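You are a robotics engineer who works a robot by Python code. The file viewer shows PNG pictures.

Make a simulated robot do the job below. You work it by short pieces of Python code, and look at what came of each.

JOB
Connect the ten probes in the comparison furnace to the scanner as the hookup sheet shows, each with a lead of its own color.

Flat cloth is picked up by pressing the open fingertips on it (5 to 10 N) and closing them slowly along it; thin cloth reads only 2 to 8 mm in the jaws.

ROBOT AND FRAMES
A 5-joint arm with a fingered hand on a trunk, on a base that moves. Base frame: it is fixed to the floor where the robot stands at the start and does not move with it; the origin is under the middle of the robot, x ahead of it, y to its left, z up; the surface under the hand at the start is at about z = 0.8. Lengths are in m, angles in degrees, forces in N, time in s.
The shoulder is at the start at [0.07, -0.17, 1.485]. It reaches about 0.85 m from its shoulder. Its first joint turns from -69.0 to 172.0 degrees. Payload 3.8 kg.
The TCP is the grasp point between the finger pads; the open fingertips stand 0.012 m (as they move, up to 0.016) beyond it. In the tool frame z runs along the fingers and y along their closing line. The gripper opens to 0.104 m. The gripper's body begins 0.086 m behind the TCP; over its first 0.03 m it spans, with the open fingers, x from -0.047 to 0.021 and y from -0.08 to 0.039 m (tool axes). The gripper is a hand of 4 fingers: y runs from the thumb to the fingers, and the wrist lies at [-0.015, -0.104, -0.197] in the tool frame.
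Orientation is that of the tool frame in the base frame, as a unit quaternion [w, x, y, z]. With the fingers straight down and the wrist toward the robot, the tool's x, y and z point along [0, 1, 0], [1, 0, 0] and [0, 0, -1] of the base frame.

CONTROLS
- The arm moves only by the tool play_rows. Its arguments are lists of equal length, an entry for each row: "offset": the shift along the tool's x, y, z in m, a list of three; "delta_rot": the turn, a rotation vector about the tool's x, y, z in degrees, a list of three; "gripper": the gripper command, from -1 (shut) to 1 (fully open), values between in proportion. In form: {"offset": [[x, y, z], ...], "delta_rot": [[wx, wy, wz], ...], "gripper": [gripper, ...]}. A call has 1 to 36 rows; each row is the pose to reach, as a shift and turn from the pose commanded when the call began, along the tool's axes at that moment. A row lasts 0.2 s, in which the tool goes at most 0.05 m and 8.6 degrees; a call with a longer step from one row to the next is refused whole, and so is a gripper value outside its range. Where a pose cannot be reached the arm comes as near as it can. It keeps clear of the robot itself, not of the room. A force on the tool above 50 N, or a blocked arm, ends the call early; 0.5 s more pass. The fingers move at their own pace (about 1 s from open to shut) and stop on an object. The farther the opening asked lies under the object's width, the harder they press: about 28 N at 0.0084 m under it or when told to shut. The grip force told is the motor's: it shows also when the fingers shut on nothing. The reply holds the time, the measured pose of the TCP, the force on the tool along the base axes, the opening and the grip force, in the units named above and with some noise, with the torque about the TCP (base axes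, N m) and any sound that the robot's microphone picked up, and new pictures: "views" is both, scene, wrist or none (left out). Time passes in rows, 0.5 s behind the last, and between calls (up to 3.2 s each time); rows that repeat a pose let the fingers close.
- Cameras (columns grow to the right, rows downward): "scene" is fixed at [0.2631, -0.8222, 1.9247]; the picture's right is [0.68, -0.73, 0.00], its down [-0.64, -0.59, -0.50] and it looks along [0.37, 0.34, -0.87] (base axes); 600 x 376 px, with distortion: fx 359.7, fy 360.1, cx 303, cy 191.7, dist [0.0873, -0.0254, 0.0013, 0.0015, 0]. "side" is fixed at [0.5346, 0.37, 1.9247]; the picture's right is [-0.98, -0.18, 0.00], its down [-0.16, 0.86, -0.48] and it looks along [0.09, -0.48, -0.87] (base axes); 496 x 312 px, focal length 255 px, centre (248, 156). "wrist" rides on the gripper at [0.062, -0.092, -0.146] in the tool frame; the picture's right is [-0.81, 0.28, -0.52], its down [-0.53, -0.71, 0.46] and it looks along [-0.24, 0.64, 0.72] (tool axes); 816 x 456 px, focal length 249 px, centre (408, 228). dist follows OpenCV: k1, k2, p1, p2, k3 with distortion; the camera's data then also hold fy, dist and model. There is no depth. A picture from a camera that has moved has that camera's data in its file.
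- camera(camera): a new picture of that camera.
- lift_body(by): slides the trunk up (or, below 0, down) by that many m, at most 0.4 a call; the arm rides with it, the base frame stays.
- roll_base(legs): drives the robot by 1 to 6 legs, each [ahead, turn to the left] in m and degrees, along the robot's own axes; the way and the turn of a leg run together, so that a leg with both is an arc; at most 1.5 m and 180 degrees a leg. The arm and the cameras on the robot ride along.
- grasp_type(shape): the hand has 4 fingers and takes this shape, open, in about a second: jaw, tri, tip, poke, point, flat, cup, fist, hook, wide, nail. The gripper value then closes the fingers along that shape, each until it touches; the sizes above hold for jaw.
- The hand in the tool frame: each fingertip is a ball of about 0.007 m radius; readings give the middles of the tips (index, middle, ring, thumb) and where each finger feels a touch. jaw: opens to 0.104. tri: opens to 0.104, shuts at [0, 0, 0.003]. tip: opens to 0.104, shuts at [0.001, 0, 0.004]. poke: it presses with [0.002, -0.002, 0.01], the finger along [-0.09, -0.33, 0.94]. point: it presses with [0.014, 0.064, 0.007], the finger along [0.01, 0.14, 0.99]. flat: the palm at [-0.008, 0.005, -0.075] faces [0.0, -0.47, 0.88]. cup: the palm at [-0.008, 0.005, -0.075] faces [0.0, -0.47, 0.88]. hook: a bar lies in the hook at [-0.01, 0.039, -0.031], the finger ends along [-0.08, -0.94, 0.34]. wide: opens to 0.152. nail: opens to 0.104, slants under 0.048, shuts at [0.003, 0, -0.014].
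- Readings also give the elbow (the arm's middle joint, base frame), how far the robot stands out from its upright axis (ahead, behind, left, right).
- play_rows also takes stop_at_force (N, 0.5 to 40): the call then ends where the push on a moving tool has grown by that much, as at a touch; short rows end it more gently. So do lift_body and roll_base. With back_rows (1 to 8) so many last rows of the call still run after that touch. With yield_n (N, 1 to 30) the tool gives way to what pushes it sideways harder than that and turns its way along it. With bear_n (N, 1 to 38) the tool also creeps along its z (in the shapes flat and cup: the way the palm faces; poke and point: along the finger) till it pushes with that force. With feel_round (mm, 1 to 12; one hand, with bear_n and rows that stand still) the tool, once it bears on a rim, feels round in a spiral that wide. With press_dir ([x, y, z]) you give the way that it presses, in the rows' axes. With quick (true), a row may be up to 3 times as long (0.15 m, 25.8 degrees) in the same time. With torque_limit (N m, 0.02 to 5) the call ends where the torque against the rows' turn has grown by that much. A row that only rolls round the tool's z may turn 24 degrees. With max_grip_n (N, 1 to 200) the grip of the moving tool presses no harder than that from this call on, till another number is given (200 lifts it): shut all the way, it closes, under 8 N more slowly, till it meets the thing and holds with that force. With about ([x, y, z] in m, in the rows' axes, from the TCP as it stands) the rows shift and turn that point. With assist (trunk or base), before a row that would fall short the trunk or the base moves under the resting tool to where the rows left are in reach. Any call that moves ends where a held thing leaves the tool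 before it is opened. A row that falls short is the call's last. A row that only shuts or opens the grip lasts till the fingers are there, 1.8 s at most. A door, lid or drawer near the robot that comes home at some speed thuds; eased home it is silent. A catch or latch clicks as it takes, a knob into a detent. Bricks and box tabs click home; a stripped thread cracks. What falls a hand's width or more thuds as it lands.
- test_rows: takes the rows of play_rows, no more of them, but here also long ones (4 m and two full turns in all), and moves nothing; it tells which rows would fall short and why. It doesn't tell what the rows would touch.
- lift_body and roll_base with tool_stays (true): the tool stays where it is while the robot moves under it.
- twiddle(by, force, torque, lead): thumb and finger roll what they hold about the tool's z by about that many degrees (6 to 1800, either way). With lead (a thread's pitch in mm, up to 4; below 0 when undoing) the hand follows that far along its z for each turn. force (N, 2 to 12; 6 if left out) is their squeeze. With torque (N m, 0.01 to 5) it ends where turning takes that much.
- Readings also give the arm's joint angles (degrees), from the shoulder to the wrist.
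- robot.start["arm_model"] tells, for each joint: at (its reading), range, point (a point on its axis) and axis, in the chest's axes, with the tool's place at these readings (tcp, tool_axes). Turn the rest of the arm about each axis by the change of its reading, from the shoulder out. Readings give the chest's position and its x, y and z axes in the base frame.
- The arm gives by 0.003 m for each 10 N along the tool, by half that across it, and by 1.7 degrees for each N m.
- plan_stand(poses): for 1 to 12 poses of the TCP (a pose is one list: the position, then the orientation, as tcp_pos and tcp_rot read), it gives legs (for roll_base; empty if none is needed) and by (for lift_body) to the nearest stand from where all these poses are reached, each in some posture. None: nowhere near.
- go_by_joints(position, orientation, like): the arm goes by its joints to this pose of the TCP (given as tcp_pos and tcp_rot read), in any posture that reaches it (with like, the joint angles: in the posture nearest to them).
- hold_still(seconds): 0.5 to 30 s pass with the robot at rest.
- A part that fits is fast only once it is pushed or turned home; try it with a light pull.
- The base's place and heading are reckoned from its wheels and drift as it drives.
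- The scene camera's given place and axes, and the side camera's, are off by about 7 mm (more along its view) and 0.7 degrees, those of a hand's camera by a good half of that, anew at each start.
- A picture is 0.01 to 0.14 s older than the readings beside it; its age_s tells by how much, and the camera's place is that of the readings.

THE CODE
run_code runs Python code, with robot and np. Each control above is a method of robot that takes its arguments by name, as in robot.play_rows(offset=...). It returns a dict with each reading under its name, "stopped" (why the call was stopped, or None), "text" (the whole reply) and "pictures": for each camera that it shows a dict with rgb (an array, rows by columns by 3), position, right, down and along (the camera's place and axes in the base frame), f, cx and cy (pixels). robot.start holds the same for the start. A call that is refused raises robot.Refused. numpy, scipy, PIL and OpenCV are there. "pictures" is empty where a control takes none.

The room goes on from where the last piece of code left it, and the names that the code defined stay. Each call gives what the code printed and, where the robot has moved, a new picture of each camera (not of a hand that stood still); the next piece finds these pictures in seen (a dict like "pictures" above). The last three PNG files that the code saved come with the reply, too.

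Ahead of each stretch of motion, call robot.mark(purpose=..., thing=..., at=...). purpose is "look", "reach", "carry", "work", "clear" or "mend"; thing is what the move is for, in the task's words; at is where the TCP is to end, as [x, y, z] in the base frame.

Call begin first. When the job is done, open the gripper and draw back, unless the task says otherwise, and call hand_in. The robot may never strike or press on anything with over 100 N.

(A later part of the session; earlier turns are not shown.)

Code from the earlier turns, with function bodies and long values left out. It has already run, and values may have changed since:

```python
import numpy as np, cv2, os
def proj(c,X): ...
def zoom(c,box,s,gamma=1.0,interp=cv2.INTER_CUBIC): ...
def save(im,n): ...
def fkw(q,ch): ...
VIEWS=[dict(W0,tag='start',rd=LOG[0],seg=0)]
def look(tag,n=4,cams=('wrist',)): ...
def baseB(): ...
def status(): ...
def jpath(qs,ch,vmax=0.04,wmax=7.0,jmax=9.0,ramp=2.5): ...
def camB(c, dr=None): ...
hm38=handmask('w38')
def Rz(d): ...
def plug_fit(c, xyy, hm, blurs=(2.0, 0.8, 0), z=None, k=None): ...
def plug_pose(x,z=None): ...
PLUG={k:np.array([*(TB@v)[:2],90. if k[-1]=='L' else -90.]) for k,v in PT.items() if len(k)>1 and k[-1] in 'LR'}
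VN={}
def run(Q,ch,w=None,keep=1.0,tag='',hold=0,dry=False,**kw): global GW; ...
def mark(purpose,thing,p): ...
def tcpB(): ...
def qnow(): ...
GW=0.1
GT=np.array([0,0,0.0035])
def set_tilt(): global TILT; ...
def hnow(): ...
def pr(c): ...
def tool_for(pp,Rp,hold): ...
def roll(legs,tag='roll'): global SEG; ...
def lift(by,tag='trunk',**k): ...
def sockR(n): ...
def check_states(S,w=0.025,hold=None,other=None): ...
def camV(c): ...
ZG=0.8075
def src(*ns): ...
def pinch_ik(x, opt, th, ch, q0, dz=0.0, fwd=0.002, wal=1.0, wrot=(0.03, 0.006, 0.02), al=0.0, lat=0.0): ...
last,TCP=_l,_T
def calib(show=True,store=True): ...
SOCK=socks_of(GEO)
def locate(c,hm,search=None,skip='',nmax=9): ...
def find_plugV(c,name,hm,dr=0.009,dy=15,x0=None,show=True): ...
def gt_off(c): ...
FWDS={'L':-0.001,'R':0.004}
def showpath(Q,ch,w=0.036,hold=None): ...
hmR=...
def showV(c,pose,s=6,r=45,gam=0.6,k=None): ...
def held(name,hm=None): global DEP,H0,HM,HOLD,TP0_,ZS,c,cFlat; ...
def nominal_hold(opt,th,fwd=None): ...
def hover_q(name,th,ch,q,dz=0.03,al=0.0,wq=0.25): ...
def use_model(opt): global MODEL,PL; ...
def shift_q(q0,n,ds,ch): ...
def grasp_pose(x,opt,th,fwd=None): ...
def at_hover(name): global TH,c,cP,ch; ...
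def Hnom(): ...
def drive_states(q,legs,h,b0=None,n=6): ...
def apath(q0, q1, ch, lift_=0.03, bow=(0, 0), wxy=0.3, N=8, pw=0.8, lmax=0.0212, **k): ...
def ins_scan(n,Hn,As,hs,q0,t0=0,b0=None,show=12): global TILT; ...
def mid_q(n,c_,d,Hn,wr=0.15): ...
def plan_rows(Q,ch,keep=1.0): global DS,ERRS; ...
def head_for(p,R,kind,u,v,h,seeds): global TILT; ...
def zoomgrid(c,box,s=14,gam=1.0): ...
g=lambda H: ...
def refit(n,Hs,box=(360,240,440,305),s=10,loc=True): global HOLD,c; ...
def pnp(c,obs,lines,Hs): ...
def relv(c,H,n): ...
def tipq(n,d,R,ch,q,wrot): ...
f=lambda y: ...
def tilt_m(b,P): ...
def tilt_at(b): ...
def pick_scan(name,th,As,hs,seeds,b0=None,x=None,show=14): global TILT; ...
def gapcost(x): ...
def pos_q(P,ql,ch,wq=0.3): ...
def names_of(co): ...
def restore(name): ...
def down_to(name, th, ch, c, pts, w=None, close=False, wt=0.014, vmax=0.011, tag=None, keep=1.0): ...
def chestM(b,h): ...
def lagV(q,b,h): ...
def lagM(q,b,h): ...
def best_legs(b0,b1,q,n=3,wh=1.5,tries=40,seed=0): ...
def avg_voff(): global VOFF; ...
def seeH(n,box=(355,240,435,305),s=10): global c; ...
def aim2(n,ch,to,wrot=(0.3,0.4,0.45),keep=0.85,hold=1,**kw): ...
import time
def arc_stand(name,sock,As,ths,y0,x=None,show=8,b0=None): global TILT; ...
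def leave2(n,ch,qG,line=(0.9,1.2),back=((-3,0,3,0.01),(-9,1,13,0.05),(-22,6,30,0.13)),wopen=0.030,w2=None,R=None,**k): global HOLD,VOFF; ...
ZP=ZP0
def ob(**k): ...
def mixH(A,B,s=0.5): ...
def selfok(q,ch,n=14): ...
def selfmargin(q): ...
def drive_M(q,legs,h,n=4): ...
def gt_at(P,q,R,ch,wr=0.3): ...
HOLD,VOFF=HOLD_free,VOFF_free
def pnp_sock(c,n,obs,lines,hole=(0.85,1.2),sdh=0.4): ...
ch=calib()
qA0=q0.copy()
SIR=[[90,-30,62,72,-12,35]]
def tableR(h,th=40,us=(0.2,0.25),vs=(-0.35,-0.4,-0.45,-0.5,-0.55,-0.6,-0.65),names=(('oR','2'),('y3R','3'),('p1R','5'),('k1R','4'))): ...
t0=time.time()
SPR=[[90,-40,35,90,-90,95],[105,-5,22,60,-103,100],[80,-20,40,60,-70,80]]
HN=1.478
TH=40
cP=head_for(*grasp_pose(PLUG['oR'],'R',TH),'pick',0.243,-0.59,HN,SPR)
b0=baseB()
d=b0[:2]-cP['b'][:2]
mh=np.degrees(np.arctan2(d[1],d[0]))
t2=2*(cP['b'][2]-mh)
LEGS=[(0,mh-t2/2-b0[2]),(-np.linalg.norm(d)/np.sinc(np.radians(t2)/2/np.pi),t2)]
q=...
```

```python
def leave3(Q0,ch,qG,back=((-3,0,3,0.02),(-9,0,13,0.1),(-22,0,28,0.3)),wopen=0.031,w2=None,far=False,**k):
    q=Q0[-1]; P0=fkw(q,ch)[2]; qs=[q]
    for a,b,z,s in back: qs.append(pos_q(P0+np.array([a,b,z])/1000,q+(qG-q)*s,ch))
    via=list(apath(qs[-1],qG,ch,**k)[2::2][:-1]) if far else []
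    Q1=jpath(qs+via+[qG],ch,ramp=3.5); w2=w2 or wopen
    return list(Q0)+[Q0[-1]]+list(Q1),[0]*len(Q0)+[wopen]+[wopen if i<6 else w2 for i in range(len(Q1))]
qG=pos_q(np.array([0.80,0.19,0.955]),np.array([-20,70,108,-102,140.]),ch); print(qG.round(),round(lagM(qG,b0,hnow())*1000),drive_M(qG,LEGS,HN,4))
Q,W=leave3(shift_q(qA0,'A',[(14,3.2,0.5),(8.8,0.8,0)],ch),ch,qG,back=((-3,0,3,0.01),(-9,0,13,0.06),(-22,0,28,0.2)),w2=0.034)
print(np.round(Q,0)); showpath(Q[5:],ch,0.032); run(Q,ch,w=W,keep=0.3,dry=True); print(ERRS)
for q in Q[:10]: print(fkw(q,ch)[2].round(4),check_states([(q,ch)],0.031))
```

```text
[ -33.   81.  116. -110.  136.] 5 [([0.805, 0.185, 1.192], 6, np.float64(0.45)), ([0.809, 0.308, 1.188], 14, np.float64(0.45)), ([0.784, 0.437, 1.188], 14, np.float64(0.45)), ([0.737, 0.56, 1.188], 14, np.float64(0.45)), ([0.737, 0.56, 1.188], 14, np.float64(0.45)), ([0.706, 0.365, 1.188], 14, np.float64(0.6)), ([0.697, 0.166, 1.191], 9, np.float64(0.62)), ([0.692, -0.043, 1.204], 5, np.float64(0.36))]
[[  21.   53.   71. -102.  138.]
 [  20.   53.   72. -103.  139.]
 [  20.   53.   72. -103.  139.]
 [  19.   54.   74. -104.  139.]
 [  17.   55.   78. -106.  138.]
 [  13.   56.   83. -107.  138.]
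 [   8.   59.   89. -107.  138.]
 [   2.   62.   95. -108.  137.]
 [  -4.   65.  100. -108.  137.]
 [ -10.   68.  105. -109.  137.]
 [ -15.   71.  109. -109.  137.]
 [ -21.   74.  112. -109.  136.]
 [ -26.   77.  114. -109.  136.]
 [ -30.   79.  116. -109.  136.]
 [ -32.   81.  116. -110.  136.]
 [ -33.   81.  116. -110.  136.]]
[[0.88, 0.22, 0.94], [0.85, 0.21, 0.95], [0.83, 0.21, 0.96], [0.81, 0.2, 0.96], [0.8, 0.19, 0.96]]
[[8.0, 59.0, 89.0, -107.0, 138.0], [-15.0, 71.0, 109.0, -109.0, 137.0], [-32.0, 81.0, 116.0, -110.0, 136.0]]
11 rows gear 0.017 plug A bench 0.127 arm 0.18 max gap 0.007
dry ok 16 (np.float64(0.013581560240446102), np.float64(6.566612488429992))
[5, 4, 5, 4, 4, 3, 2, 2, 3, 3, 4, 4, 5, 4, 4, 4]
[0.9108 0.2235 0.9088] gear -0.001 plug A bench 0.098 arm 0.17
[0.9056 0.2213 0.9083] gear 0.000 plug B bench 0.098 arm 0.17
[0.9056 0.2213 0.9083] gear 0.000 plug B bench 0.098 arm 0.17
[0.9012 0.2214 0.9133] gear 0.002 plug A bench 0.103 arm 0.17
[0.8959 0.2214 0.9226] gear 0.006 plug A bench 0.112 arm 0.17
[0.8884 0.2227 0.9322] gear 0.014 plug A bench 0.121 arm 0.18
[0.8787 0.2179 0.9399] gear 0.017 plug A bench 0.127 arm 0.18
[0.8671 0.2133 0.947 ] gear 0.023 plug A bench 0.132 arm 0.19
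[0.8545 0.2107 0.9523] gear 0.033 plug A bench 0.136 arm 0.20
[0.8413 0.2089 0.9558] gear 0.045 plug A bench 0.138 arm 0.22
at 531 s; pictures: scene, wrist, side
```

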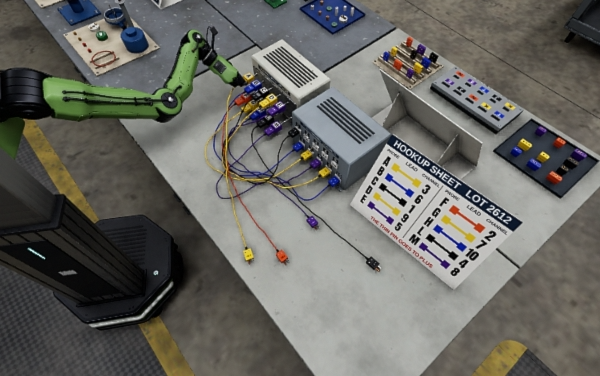

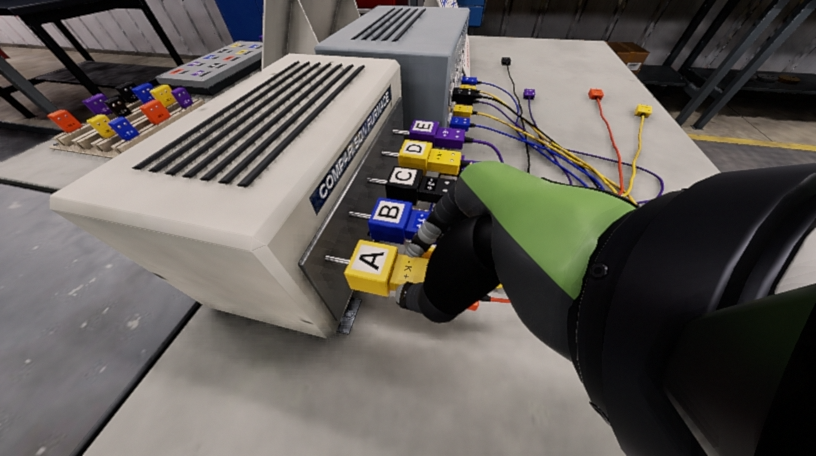

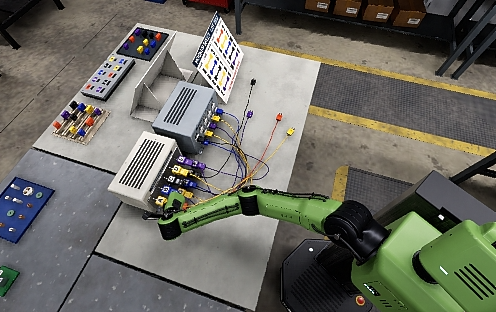

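```python
qG=np.array([-20,73,111.5,-108.5,137.]); print([x[1] for x in drive_M(qG,LEGS,HN,4)])
Q,W=leave3(shift_q(qA0,'A',[(14,3.2,0.5),(8.8,0.8,0)],ch),ch,qG,back=((-3,0,3,0.01),(-9,0,13,0.08),(-22,0,28,0.26)),w2=0.034)
mark('clear','yellow lead, plug in probe A',fkw(qG,ch)[2]); r=run(Q,ch,w=W,keep=0.3,tag='leave A')
if r and not r['stopped']:
    mark('reach','orange lead, plug for channel 2',fkw(qG,chestM(cP['b'],HN))[2]); r=lift(HN-hnow())
    if not r['stopped']: roll(LEGS)
```

```text
[8, 19, 19, 19, 19, 19, 14, 5]
[leave A] 14 rows; miss mm [-3.9  1.9  2.4] deg [-0.13 -0.21 -0.01]
tcpB [0.8158 0.2076 0.9579] q [ -19.8   73.2  112.5 -109.8  136.9] F [-0.5667 -0.2809  0.5   ] w 0.0305 ff 0.1 base [ 0.073  0.236 59.23 ] tilt [ 1.73 -0.73] stop None
tcpB [0.8161 0.2047 1.1957] q [ -20.2   73.2  113.9 -111.   137.2] F [ 0.3134  0.6494 -0.6   ] w 0.0305 ff 0.1 base [ 0.073  0.236 59.23 ] tilt [ 1.75 -0.73] stop None
tcpB [ 0.7139 -0.0248  1.1946] q [ -18.6   72.1  108.4 -105.8  135.4] F [-0.41    0.0439  0.6   ] w 0.0305 ff 0.1 base [  0.234  -0.594 111.73 ] tilt [0.7  0.33] stop None
at 545 s; pictures: scene, wrist, side
```

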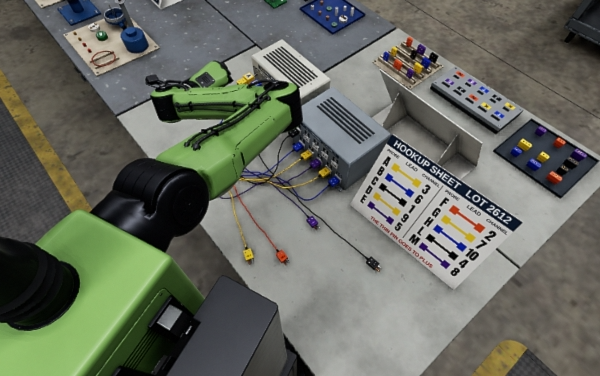

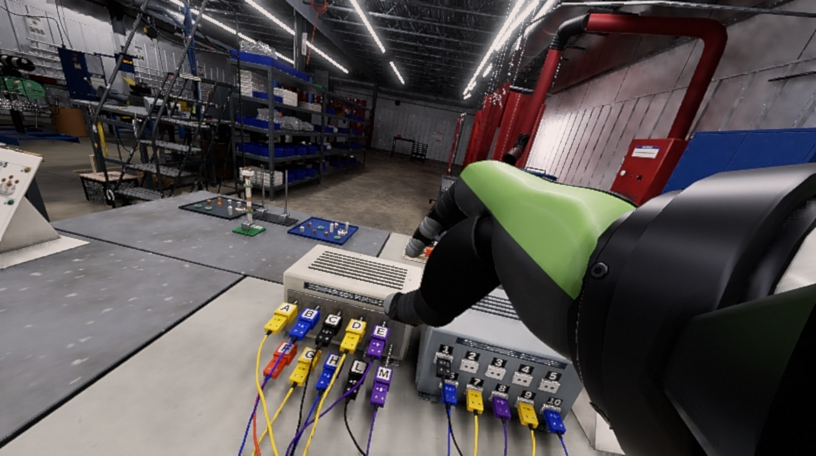

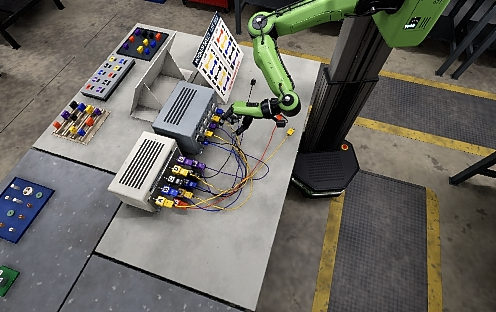

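```python
use_model('R'); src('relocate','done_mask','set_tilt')
c=look('arrive R',8); FORCE=['2','3','4','5','A','E','M','F']; locate(c,hm38); FORCE=[]; set_tilt(); status()
im,f_=zoom(camV(c),(250,290,600,440),4.5,0.9)
for n in SOCK:
    u=proj(camV(c),SOCK[n]); cv2.circle(im,(int((u[0]-250+0.5)*4.5),int((u[1]-290+0.5)*4.5)),3,(255,0,0),-1)
save(im,'a.png')
```

```text
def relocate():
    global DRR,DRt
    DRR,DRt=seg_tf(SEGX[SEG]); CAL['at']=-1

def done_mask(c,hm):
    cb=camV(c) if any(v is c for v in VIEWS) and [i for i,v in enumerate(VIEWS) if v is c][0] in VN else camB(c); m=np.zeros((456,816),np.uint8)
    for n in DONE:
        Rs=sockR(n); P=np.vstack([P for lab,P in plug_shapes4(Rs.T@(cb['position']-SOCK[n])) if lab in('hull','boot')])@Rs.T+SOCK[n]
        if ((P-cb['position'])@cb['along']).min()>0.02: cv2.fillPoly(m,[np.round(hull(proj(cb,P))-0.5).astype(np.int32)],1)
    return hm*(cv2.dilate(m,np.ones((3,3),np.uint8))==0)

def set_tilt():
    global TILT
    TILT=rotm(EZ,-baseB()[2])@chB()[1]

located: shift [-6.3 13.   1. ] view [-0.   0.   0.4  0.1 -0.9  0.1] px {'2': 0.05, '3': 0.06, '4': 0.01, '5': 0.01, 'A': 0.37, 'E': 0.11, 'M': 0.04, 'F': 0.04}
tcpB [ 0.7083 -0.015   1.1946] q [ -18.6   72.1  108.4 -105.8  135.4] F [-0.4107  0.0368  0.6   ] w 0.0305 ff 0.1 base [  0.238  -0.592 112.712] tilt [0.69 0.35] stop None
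at 545 s; pictures: a.png
```

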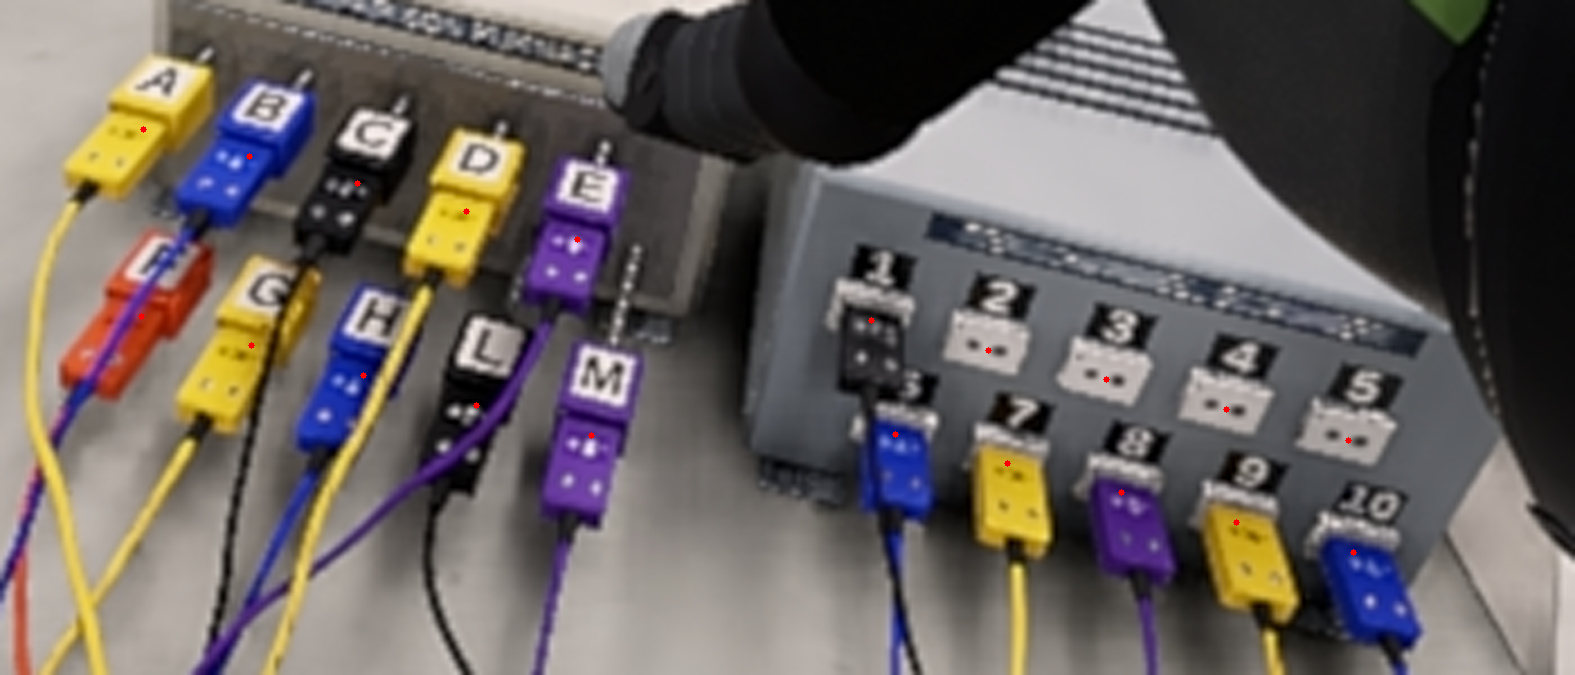

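```python
ch=calib(); q,e,rv=pinch_ik(PLUG['oR'],'R',TH,ch,cP['q'],wrot=(0.03,0.02,0.012)); print(q.round(),rv.round(1)); cP['q']=q
qH=hover_q('oR',TH,ch,q,dz=0.03,al=0.002); print(qH.round())
Q=apath(qnow(),qH,ch,lift_=0.02,wxy=0.3,ramp=3.5); showpath(Q,ch,0.034); run(Q,ch,w=0.034,keep=0.1,dry=True); print(ERRS)
if max(ERRS)<=21:
    mark('reach','orange lead, plug for channel 2',fkw(qH,ch)[2]); r=run(Q,ch,w=[0.034]*len(Q),keep=0.1,tag='hover oR',hold=1); at_hover('oR')
```

```text
calib dp [ 4.3  1.3 -2.1] dr [ 0.1  0.  -0.1] err 5.7 bias [-1.1  0.8  4.9 -4.4  0.9]
[-24.  21.  73. -98. 102.] [-0.2 -0.  -0.8]
[ -26.   22.   80. -105.  101.]
[[0.71, -0.03, 1.18], [0.7, -0.07, 1.13], [0.69, -0.13, 1.08], [0.67, -0.18, 1.03], [0.66, -0.24, 0.98], [0.65, -0.3, 0.94], [0.62, -0.36, 0.89], [0.6, -0.41, 0.86], [0.59, -0.42, 0.84]]
[[-20.0, 70.0, 109.0, -108.0, 134.0], [-26.0, 59.0, 110.0, -109.0, 119.0], [-31.0, 45.0, 107.0, -109.0, 108.0], [-29.0, 30.0, 92.0, -109.0, 101.0], [-26.0, 22.0, 80.0, -105.0, 101.0]]
18 rows gear 0.209 plug 10 bench 0.030 arm 0.21 max gap 0.007
dry ok 18 (np.float64(0.03937319003473017), np.float64(6.47488492618295))
[6, 6, 6, 7, 8, 8, 9, 9, 10, 10, 11, 11, 11, 11, 12, 12, 12, 12]
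[hover oR] 19 rows; miss mm [-4.5 -4.4  1.5] deg [-0.01  0.09 -0.18]
tcpB [ 0.5863 -0.4281  0.8415] q [ -26.6   22.1   82.1 -106.8  101.2] F [0.0058 0.6082 0.    ] w 0.0305 ff 0.0 base [  0.238  -0.592 112.712] tilt [0.69 0.27] stop None
too few sockets []
oR [  0.5921  -0.4208 -92.7571] sd [0.05 0.08 0.15] rms 0.027 seen 0.95 moved [ 1.1 -0.8 -0.8]
calib dp [ 4.7  4.5 -1.9] dr [ 0.  -0.1  0.2] err 10.4 bias [-2.2 -0.2  4.3 -2.2  1.2]
GT from plug [-5.9 -9.7 31.4]
theta 37 [-26.  22.  76. -96. 104.] [-0.  -0.  -0.1]
theta 40 [-24.  21.  73. -98. 102.] [0. 0. 0.]
theta 43 [-22.  21.  70. -99.  99.] [-0.   0.  -0.1]
at 549 s; pictures: scene, wrist, side, a.png
```

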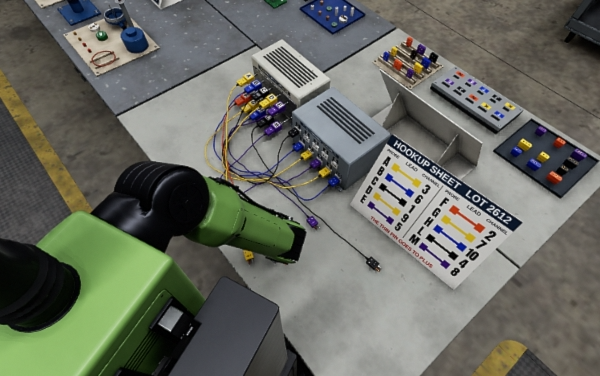

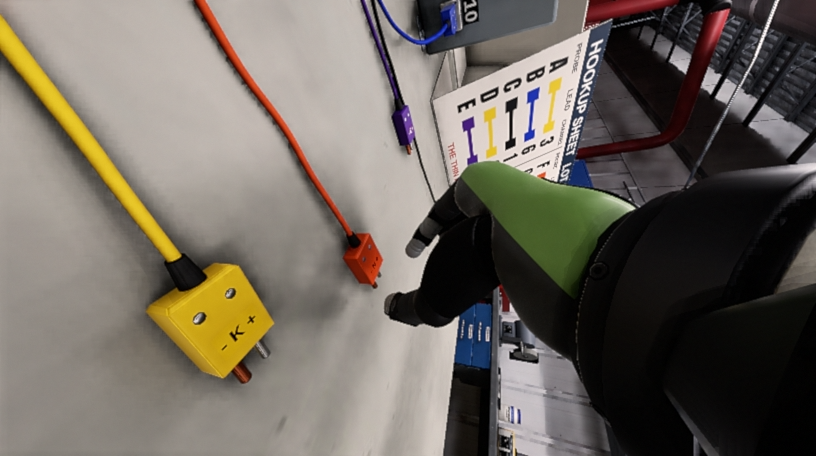

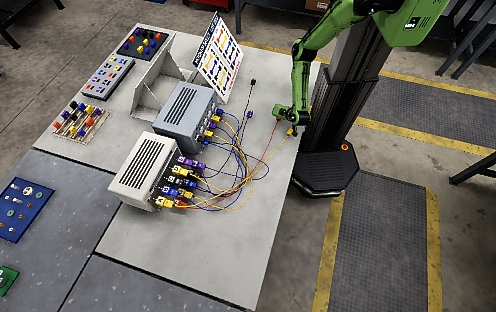

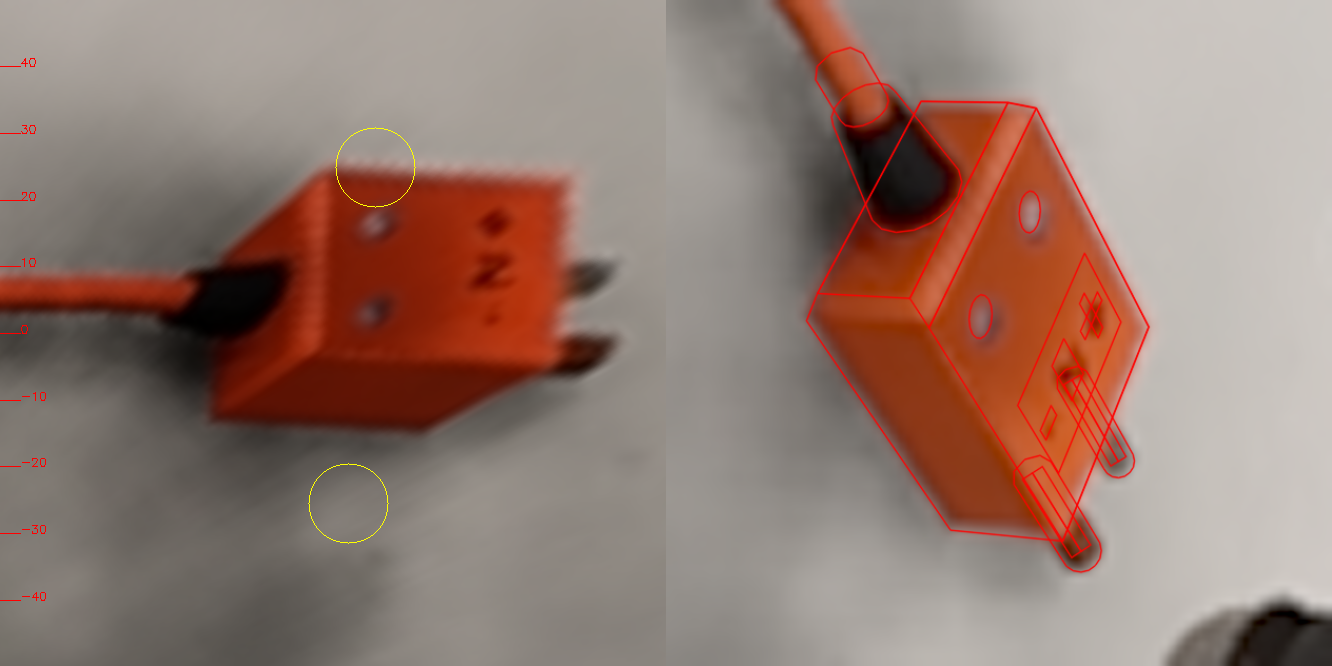

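```python
def zscan(c,name,hm,x0=None,dzs=(-0.004,-0.002,0,0.002,0.004)):
    cv_=camV(c) if VN.get([i for i,v in enumerate(VIEWS) if v is c][0]) is not None else camB(c); x0=PLUG[name] if x0 is None else x0; E=[]; X=[]
    for dz in dzs:
        d=np.r_[x0[:2],ZP]-cv_['position']; r=plug_fit(cv_,x0+np.r_[d[:2]*dz/d[2],0],hm,blurs=(0.8,0),z=ZP+dz); E.append(r[2]); X.append(r[0])
    k=np.polyfit(np.array(dzs)*1000,np.array(E)**2,2); zb=-k[1]/2/k[0]; print(name,np.round(E,4),'best dz mm',round(zb,2),'pose',[round(np.interp(zb/1000,dzs,np.array(X)[:,i]),4) for i in range(3)]); return zb/1000
PLUG['y3R']=find_plugV(c,'y3R',hm38,dr=0.012); zscan(c,'oR',hm38); zscan(c,'y3R',hm38); print(camB(c)['position'])
save(showV(c,plug_pose(PLUG['y3R']),4,90),'a.png')
```

```text
y3R [   0.5129   -0.348  -107.6804] sd [0.01 0.02 0.03] rms 0.038 seen 0.96 moved [ 1.9 -1.   0.3]
oR [0.0277 0.0254 0.0273 0.0317 0.0369] best dz mm -1.92 pose [np.float64(0.5939), np.float64(-0.4236), np.float64(-93.0922)]
y3R [0.0471 0.0413 0.0382 0.0441 0.0511] best dz mm -0.47 pose [np.float64(0.513), np.float64(-0.3483), np.float64(-107.6675)]
[ 0.496  -0.2773  0.908 ]
at 549 s; pictures: a.png
```

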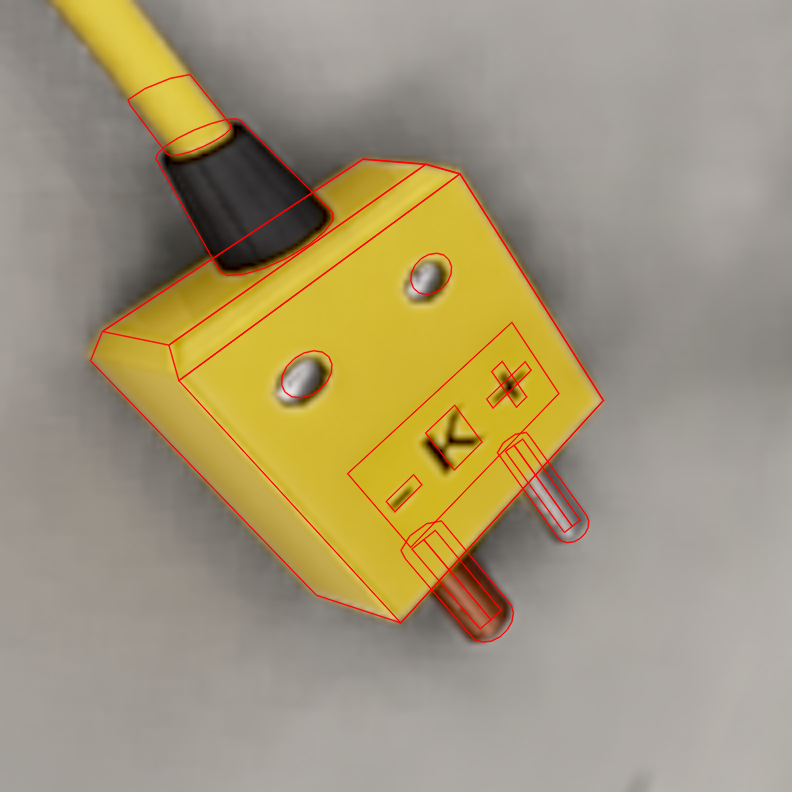

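```python
PLUG['oR']=np.array([0.593,-0.4222,-92.9])
mark('reach','orange lead, plug for channel 2',grasp_pose(PLUG['oR'],'R',TH)[0]); r=down_to('oR',TH,ch,c,[(0.001,-0.002,0.018),(-0.001,0,0.009),(-0.001,0,0.0035)],w=0.038,tag='down oR')
def low_look(name,hm=None):
    global c,ch
    c=look('low '+name,8); hm=hmR if hm is None else hm
    if not locate(c,hm): pass
    x=find_plugV(c,name,hm,dr=0.005,dy=7.5); ch=calib(); p,R=tcpB(); G=p+R@GT+gt_off(c); pp,Rp=plug_pose(x); print('GT in plug',((G-pp)@Rp*1000).round(1),'want',(-17.5+FWDS['R']*1000,0,round((ZG-ZP)*1000,1)))
    save(showV(c,plug_pose(x),8,45),'a.png'); return x
x=low_look('oR',hm38); zscan(c,'oR',hm38,x0=x)
```

```text
end [-24.  22.  74. -98. 102.] [ 0. -0. -0.] [0.2 0.  0.4]
[down oR] 6 rows; miss mm [-2.2  1.3 -0.9] deg [0.04 0.13 0.  ]
tcpB [ 0.5907 -0.4217  0.8128] q [-24.4  21.6  75.  -98.9 101.6] F [ 0.0833  0.1143 -0.7   ] w 0.0373 ff 0.1 base [  0.238  -0.592 112.712] tilt [0.69 0.27] stop None
too few sockets []
oR [  0.5906  -0.4203 -92.7889] sd [0.09 0.11 0.24] rms 0.026 seen 0.83 moved [-2.4  1.9  0.1]
calib dp [ 6.5  2.9 -1.6] dr [-0.  -0.2  0.2] err 8.2 bias [-2.2 -0.4  4.7 -2.5  1.1]
GT in plug [-13.9   0.2   4.6] want (-13.5, 0, np.float64(2.0))
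oR [0.0278 0.0261 0.026  0.0285 0.0314] best dz mm -1.17 pose [np.float64(0.5918), np.float64(-0.4223), np.float64(-93.0049)]
at 550 s; pictures: scene, wrist, side, a.png
```

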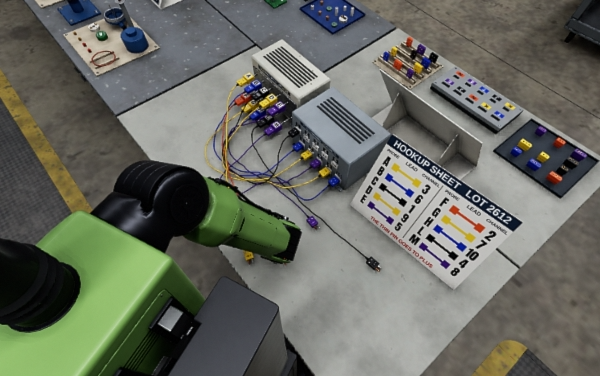

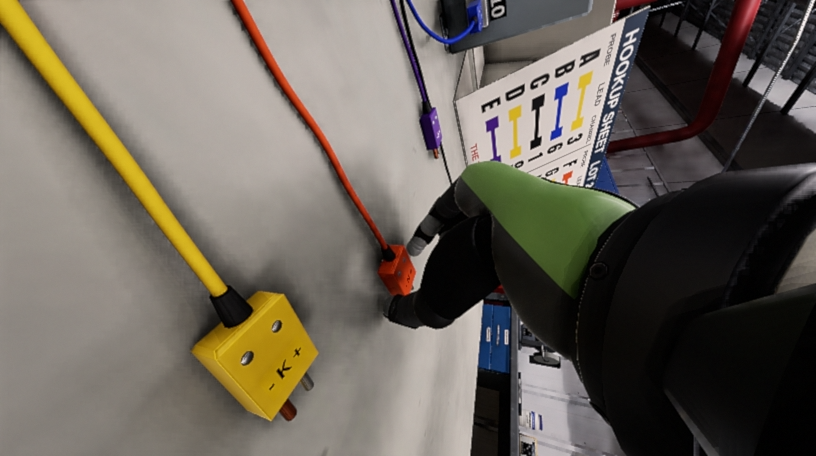

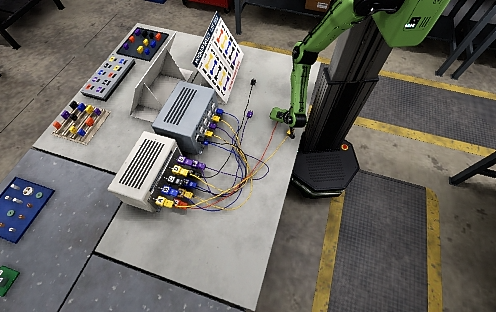

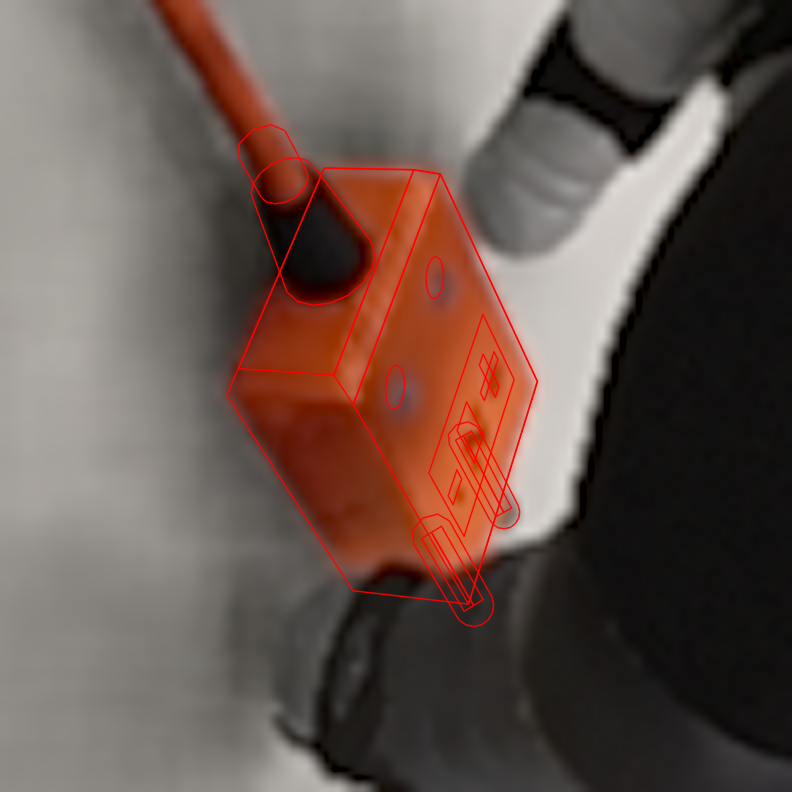

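```python
def nudge_pinch(name,x,d,w=None,tag=None):
    p,R=tcpB(); q=qnow(); G=p+R@GT; d=Rz(x[2])@np.array(d)/1000
    Q=[gt_at(G+d*s,q,R,ch) for s in (0.6,1,1)]; return run(Q,ch,w=[w or GW,w or GW,0.0],tag=tag or 'pinch '+name)
r=nudge_pinch('oR',x,(0.8,0.7,-3.4)); PLUG['oR']=x; c=look('held oR',8); held('oR')
```

```text
[pinch oR] 3 rows; miss mm [1.9 0.2 1.5] deg [-0.11 -0.13  0.09]
tcpB [ 0.5932 -0.4223  0.8109] q [-24.1  21.6  74.  -98.3 101.5] F [0.1879 0.738  1.7   ] w 0.0247 ff 0.2 base [  0.238  -0.592 112.712] tilt [0.68 0.27] stop None
['touch: [[0.0018, 0.0218, 0.0113], -, -, [0.0027, -0.0205, 0.0114]]']
too few sockets ['10']
oR [  0.5953  -0.4219 -92.0235] sd [0.11 0.12 0.28] rms 0.031 seen 0.74 moved [ 4.7 -1.6  0.8]
pinch in plug axes [-14.8  -2.1   2.7] skew 0.5 touches in plug [[-11.0, 19.7, -4.4], [-12.0, -22.6, -5.1]]
at 552 s; pictures: scene, wrist, side, a.png
```

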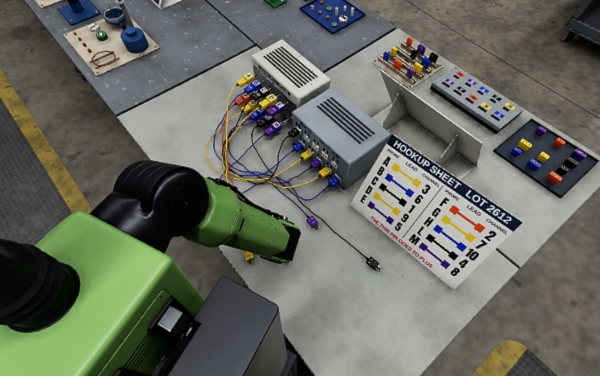

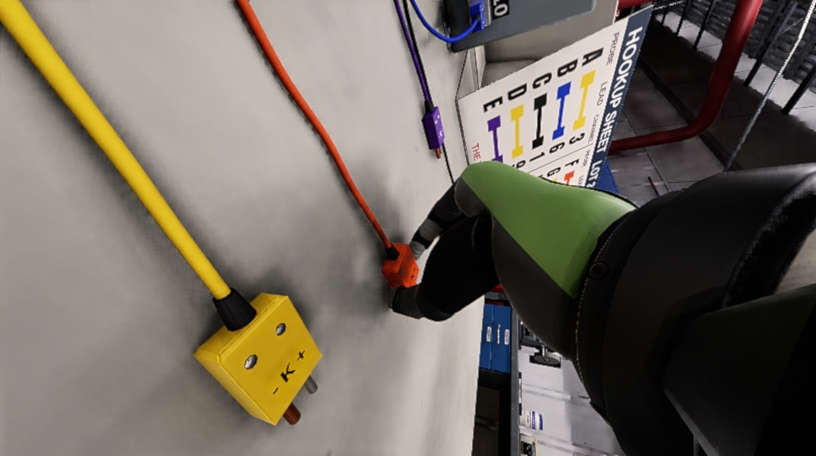

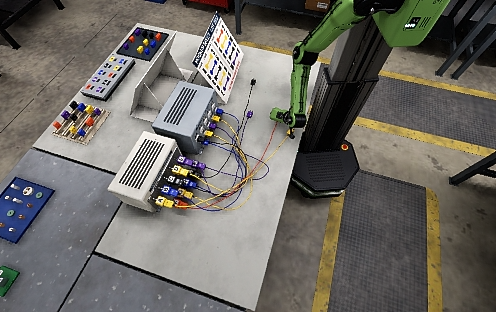

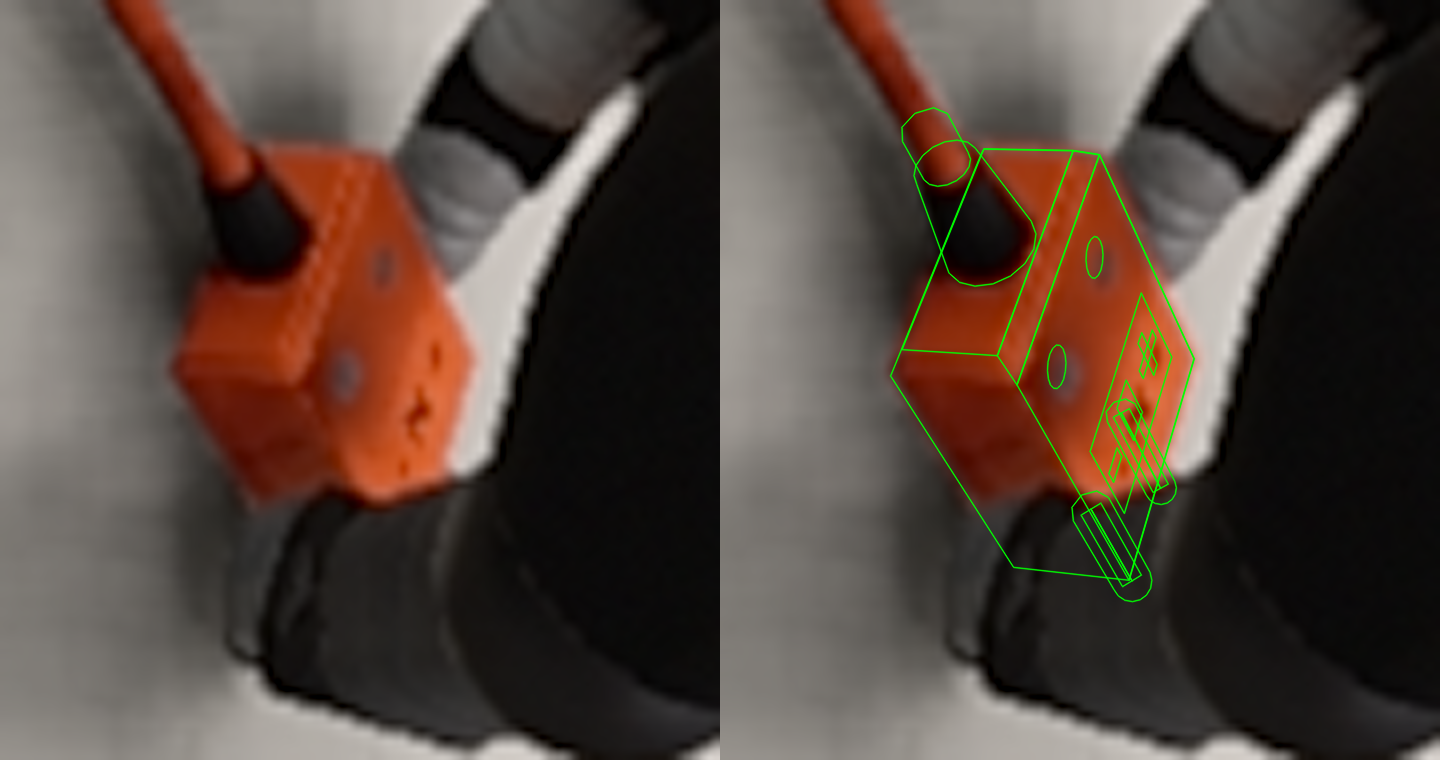

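```python
r_=robot.camera(camera='wrist'); print(r_['text'])
```

```text
taken
at 552 s; pictures: none, as the robot has not moved
```

```python
ch=calib(); p,R=tcpB(); q=qnow(); G=p+R@GT
Q=[gt_at(G+[0,0,0.0003],q,R,ch)]; r=run(Q,ch,w=[0.0],tag='pinch oR b',hold=1); PLUG['oR']=np.array([0.5935,-0.422,-92.0]); c=look('held oR',8); held('oR'); print(last['fingertips'])
```

```text
calib dp [ 4.6  3.1 -3.1] dr [ 0.1 -0.1  0.1] err 10.6 bias [-2.4 -0.2  5.  -2.8  1.1]
[pinch oR b] 2 rows; miss mm [ 1.   0.9 -0.6] deg [ 0.04 -0.07 -0.01]
tcpB [ 0.5942 -0.4214  0.8107] q [-24.3  21.6  74.3 -98.4 101.6] F [1.2223 0.5966 0.2   ] w 0.0192 ff 12.9 base [  0.238  -0.592 112.712] tilt [0.69 0.27] stop None
['touch: [[0.0002, 0.0142, 0.0039], -, -, [-0.0007, -0.0114, 0.0035]]']
too few sockets ['10']
oR [  0.5969  -0.4206 -91.1869] sd [0.13 0.12 0.36] rms 0.033 seen 0.76 moved [3.4 1.4 0.8]
pinch in plug axes [-14.3  -2.8   2.5] skew 1.3 touches in plug [[-13.9, 11.4, 2.1], [-14.1, -14.2, 2.9]]
[[0.0003, 0.0192, 0.0038], [-0.0088, -0.0045, -0.0528], [-0.0248, -0.0076, -0.0607], [-0.0009, -0.0158, 0.0028]]
at 553 s; pictures: scene, wrist, side, a.png
```

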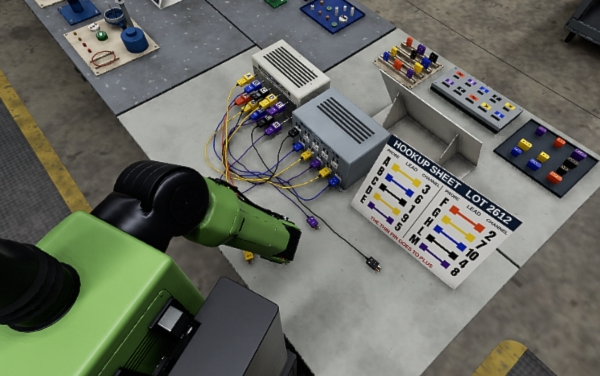

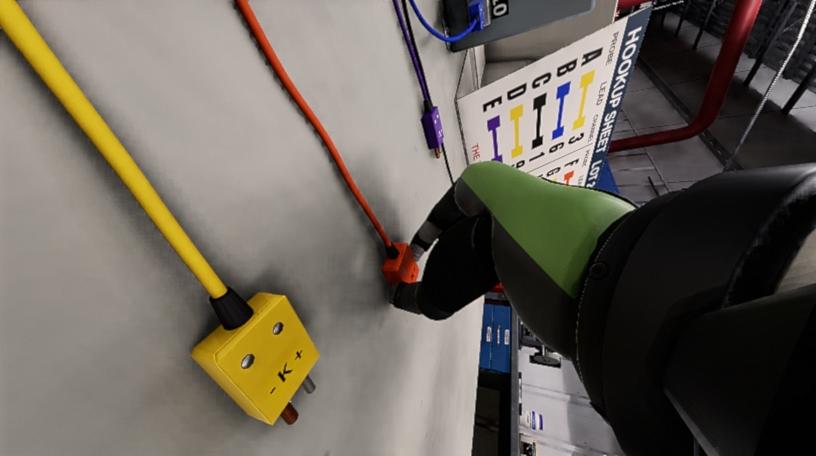

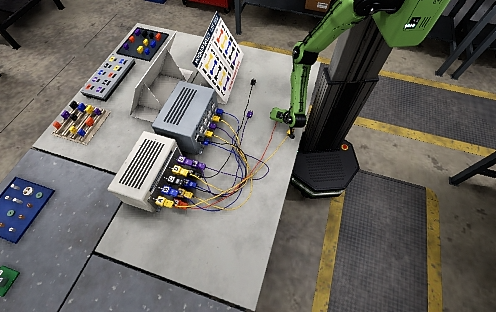

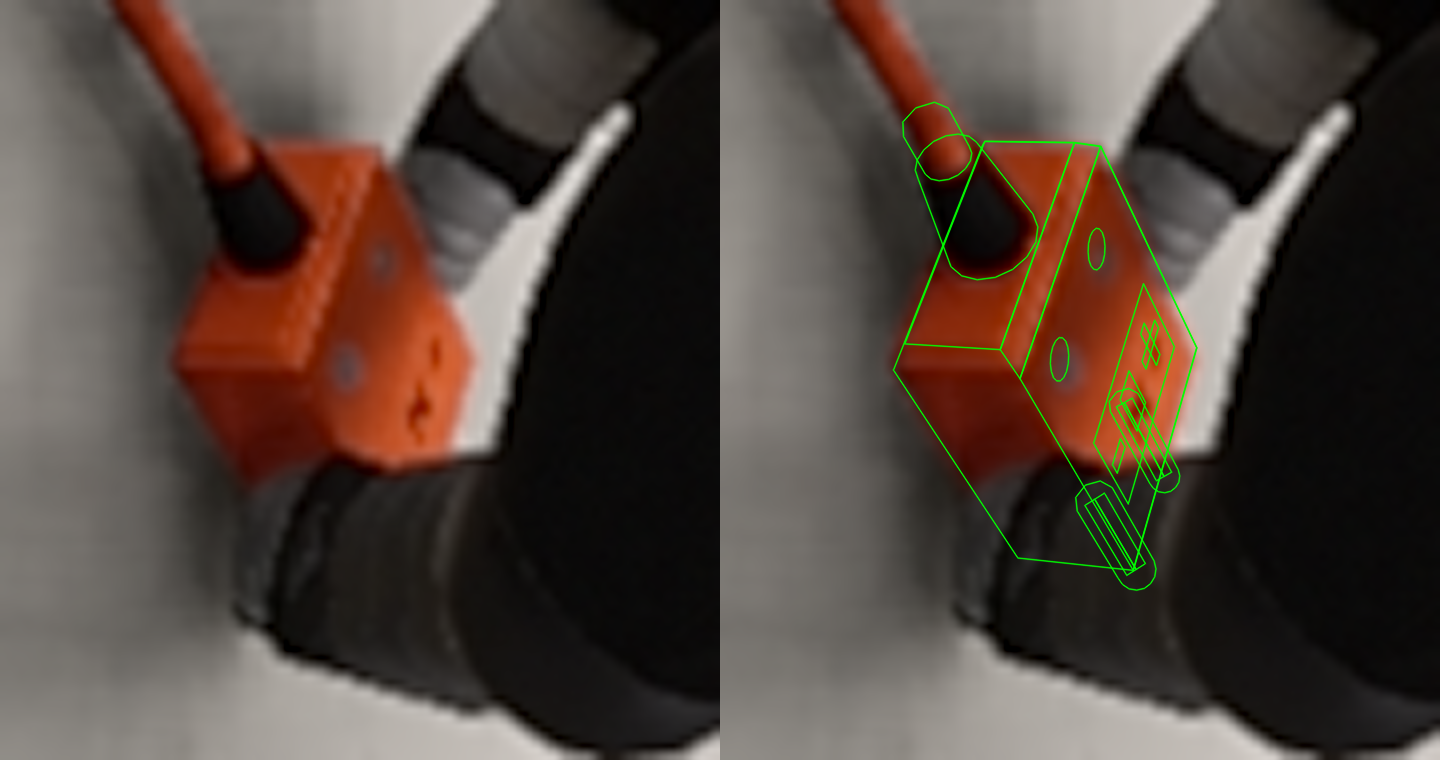

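```python
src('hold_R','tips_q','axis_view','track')
ch=calib(); Hn=Hnom()
I_=ins_scan('2',Hn,[0.0],[hnow()],[-11,50,42,-4,20],t0=-10); cI=I_[0]; LEGS=[(0,cI['t'])]
qT,rv=mid_q('2',cI,(-0.028,-0.003,0.006),Hn); print(qT.round(),rv.round(1)); print(drive_M(qT,LEGS,hnow(),3))
print(check_states(drive_states(qT,LEGS,hnow()),0.02,HOLD))
```

```text
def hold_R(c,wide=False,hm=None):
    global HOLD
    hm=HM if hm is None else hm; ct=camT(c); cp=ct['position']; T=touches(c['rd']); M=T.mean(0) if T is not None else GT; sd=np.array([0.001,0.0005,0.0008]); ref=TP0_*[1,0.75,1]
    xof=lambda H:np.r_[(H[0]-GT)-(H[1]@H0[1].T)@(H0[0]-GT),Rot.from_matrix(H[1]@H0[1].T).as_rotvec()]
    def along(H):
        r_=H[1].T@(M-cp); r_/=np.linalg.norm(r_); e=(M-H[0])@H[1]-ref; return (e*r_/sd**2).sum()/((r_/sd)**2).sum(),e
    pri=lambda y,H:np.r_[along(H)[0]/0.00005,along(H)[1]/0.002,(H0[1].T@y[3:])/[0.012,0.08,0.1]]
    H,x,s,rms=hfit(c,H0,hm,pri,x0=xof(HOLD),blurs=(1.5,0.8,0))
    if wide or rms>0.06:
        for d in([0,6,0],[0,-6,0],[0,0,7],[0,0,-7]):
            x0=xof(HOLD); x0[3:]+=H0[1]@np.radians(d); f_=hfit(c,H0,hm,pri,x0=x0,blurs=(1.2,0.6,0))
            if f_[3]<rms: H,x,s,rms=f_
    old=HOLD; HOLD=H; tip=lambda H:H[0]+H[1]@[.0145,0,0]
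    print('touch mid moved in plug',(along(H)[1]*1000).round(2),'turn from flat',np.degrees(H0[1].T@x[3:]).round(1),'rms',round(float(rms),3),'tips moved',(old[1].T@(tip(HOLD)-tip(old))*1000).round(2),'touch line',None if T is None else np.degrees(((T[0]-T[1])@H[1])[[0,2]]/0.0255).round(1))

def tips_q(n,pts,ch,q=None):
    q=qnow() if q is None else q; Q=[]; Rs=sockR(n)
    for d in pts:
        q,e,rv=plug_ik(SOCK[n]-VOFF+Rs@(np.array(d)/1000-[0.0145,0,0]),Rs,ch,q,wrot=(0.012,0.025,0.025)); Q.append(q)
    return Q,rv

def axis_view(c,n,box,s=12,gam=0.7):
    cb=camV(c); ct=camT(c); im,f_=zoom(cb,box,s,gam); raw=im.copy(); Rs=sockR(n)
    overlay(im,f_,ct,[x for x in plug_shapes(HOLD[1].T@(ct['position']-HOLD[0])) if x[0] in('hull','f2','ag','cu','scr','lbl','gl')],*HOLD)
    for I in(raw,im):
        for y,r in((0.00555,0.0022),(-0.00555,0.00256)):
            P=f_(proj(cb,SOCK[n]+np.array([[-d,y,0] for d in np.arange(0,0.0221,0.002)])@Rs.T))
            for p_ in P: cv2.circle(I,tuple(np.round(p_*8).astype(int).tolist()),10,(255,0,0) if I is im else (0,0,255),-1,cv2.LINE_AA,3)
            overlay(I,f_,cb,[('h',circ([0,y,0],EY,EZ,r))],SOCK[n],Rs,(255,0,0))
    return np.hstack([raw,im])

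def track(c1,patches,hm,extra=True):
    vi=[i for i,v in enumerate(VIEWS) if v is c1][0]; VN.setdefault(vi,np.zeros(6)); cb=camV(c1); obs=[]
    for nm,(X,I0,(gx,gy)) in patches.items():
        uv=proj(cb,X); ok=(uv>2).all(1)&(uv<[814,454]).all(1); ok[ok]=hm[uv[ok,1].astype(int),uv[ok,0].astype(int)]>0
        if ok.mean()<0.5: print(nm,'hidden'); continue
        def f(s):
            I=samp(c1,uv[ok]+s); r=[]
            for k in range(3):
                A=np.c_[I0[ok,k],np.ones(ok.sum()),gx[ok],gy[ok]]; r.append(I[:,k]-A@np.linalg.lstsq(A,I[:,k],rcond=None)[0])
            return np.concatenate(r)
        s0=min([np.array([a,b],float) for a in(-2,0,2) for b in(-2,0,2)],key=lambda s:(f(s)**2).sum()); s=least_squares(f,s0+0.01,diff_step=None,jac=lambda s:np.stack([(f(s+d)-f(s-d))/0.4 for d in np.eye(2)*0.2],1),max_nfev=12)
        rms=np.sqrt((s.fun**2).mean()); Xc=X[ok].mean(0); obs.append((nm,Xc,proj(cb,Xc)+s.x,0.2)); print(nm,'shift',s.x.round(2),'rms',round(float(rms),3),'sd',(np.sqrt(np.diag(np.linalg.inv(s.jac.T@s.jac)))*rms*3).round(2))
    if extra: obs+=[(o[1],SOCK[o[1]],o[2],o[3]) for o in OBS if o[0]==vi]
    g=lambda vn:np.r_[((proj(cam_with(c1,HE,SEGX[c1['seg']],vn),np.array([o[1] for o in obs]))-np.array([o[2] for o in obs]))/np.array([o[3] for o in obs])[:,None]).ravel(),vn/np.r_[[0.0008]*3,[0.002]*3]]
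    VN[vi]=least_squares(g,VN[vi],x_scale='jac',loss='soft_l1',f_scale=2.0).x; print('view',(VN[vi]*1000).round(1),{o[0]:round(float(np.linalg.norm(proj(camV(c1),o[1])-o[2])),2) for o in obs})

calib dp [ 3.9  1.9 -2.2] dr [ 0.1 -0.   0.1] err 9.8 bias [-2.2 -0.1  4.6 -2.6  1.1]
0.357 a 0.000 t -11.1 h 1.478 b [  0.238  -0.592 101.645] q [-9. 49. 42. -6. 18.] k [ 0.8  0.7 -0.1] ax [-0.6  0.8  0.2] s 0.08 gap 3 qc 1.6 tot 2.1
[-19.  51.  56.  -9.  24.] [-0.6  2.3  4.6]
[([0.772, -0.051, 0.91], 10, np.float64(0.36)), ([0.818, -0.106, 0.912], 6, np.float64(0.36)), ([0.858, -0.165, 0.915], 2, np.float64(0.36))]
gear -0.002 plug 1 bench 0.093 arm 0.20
at 553 s; pictures: scene, wrist, side
```

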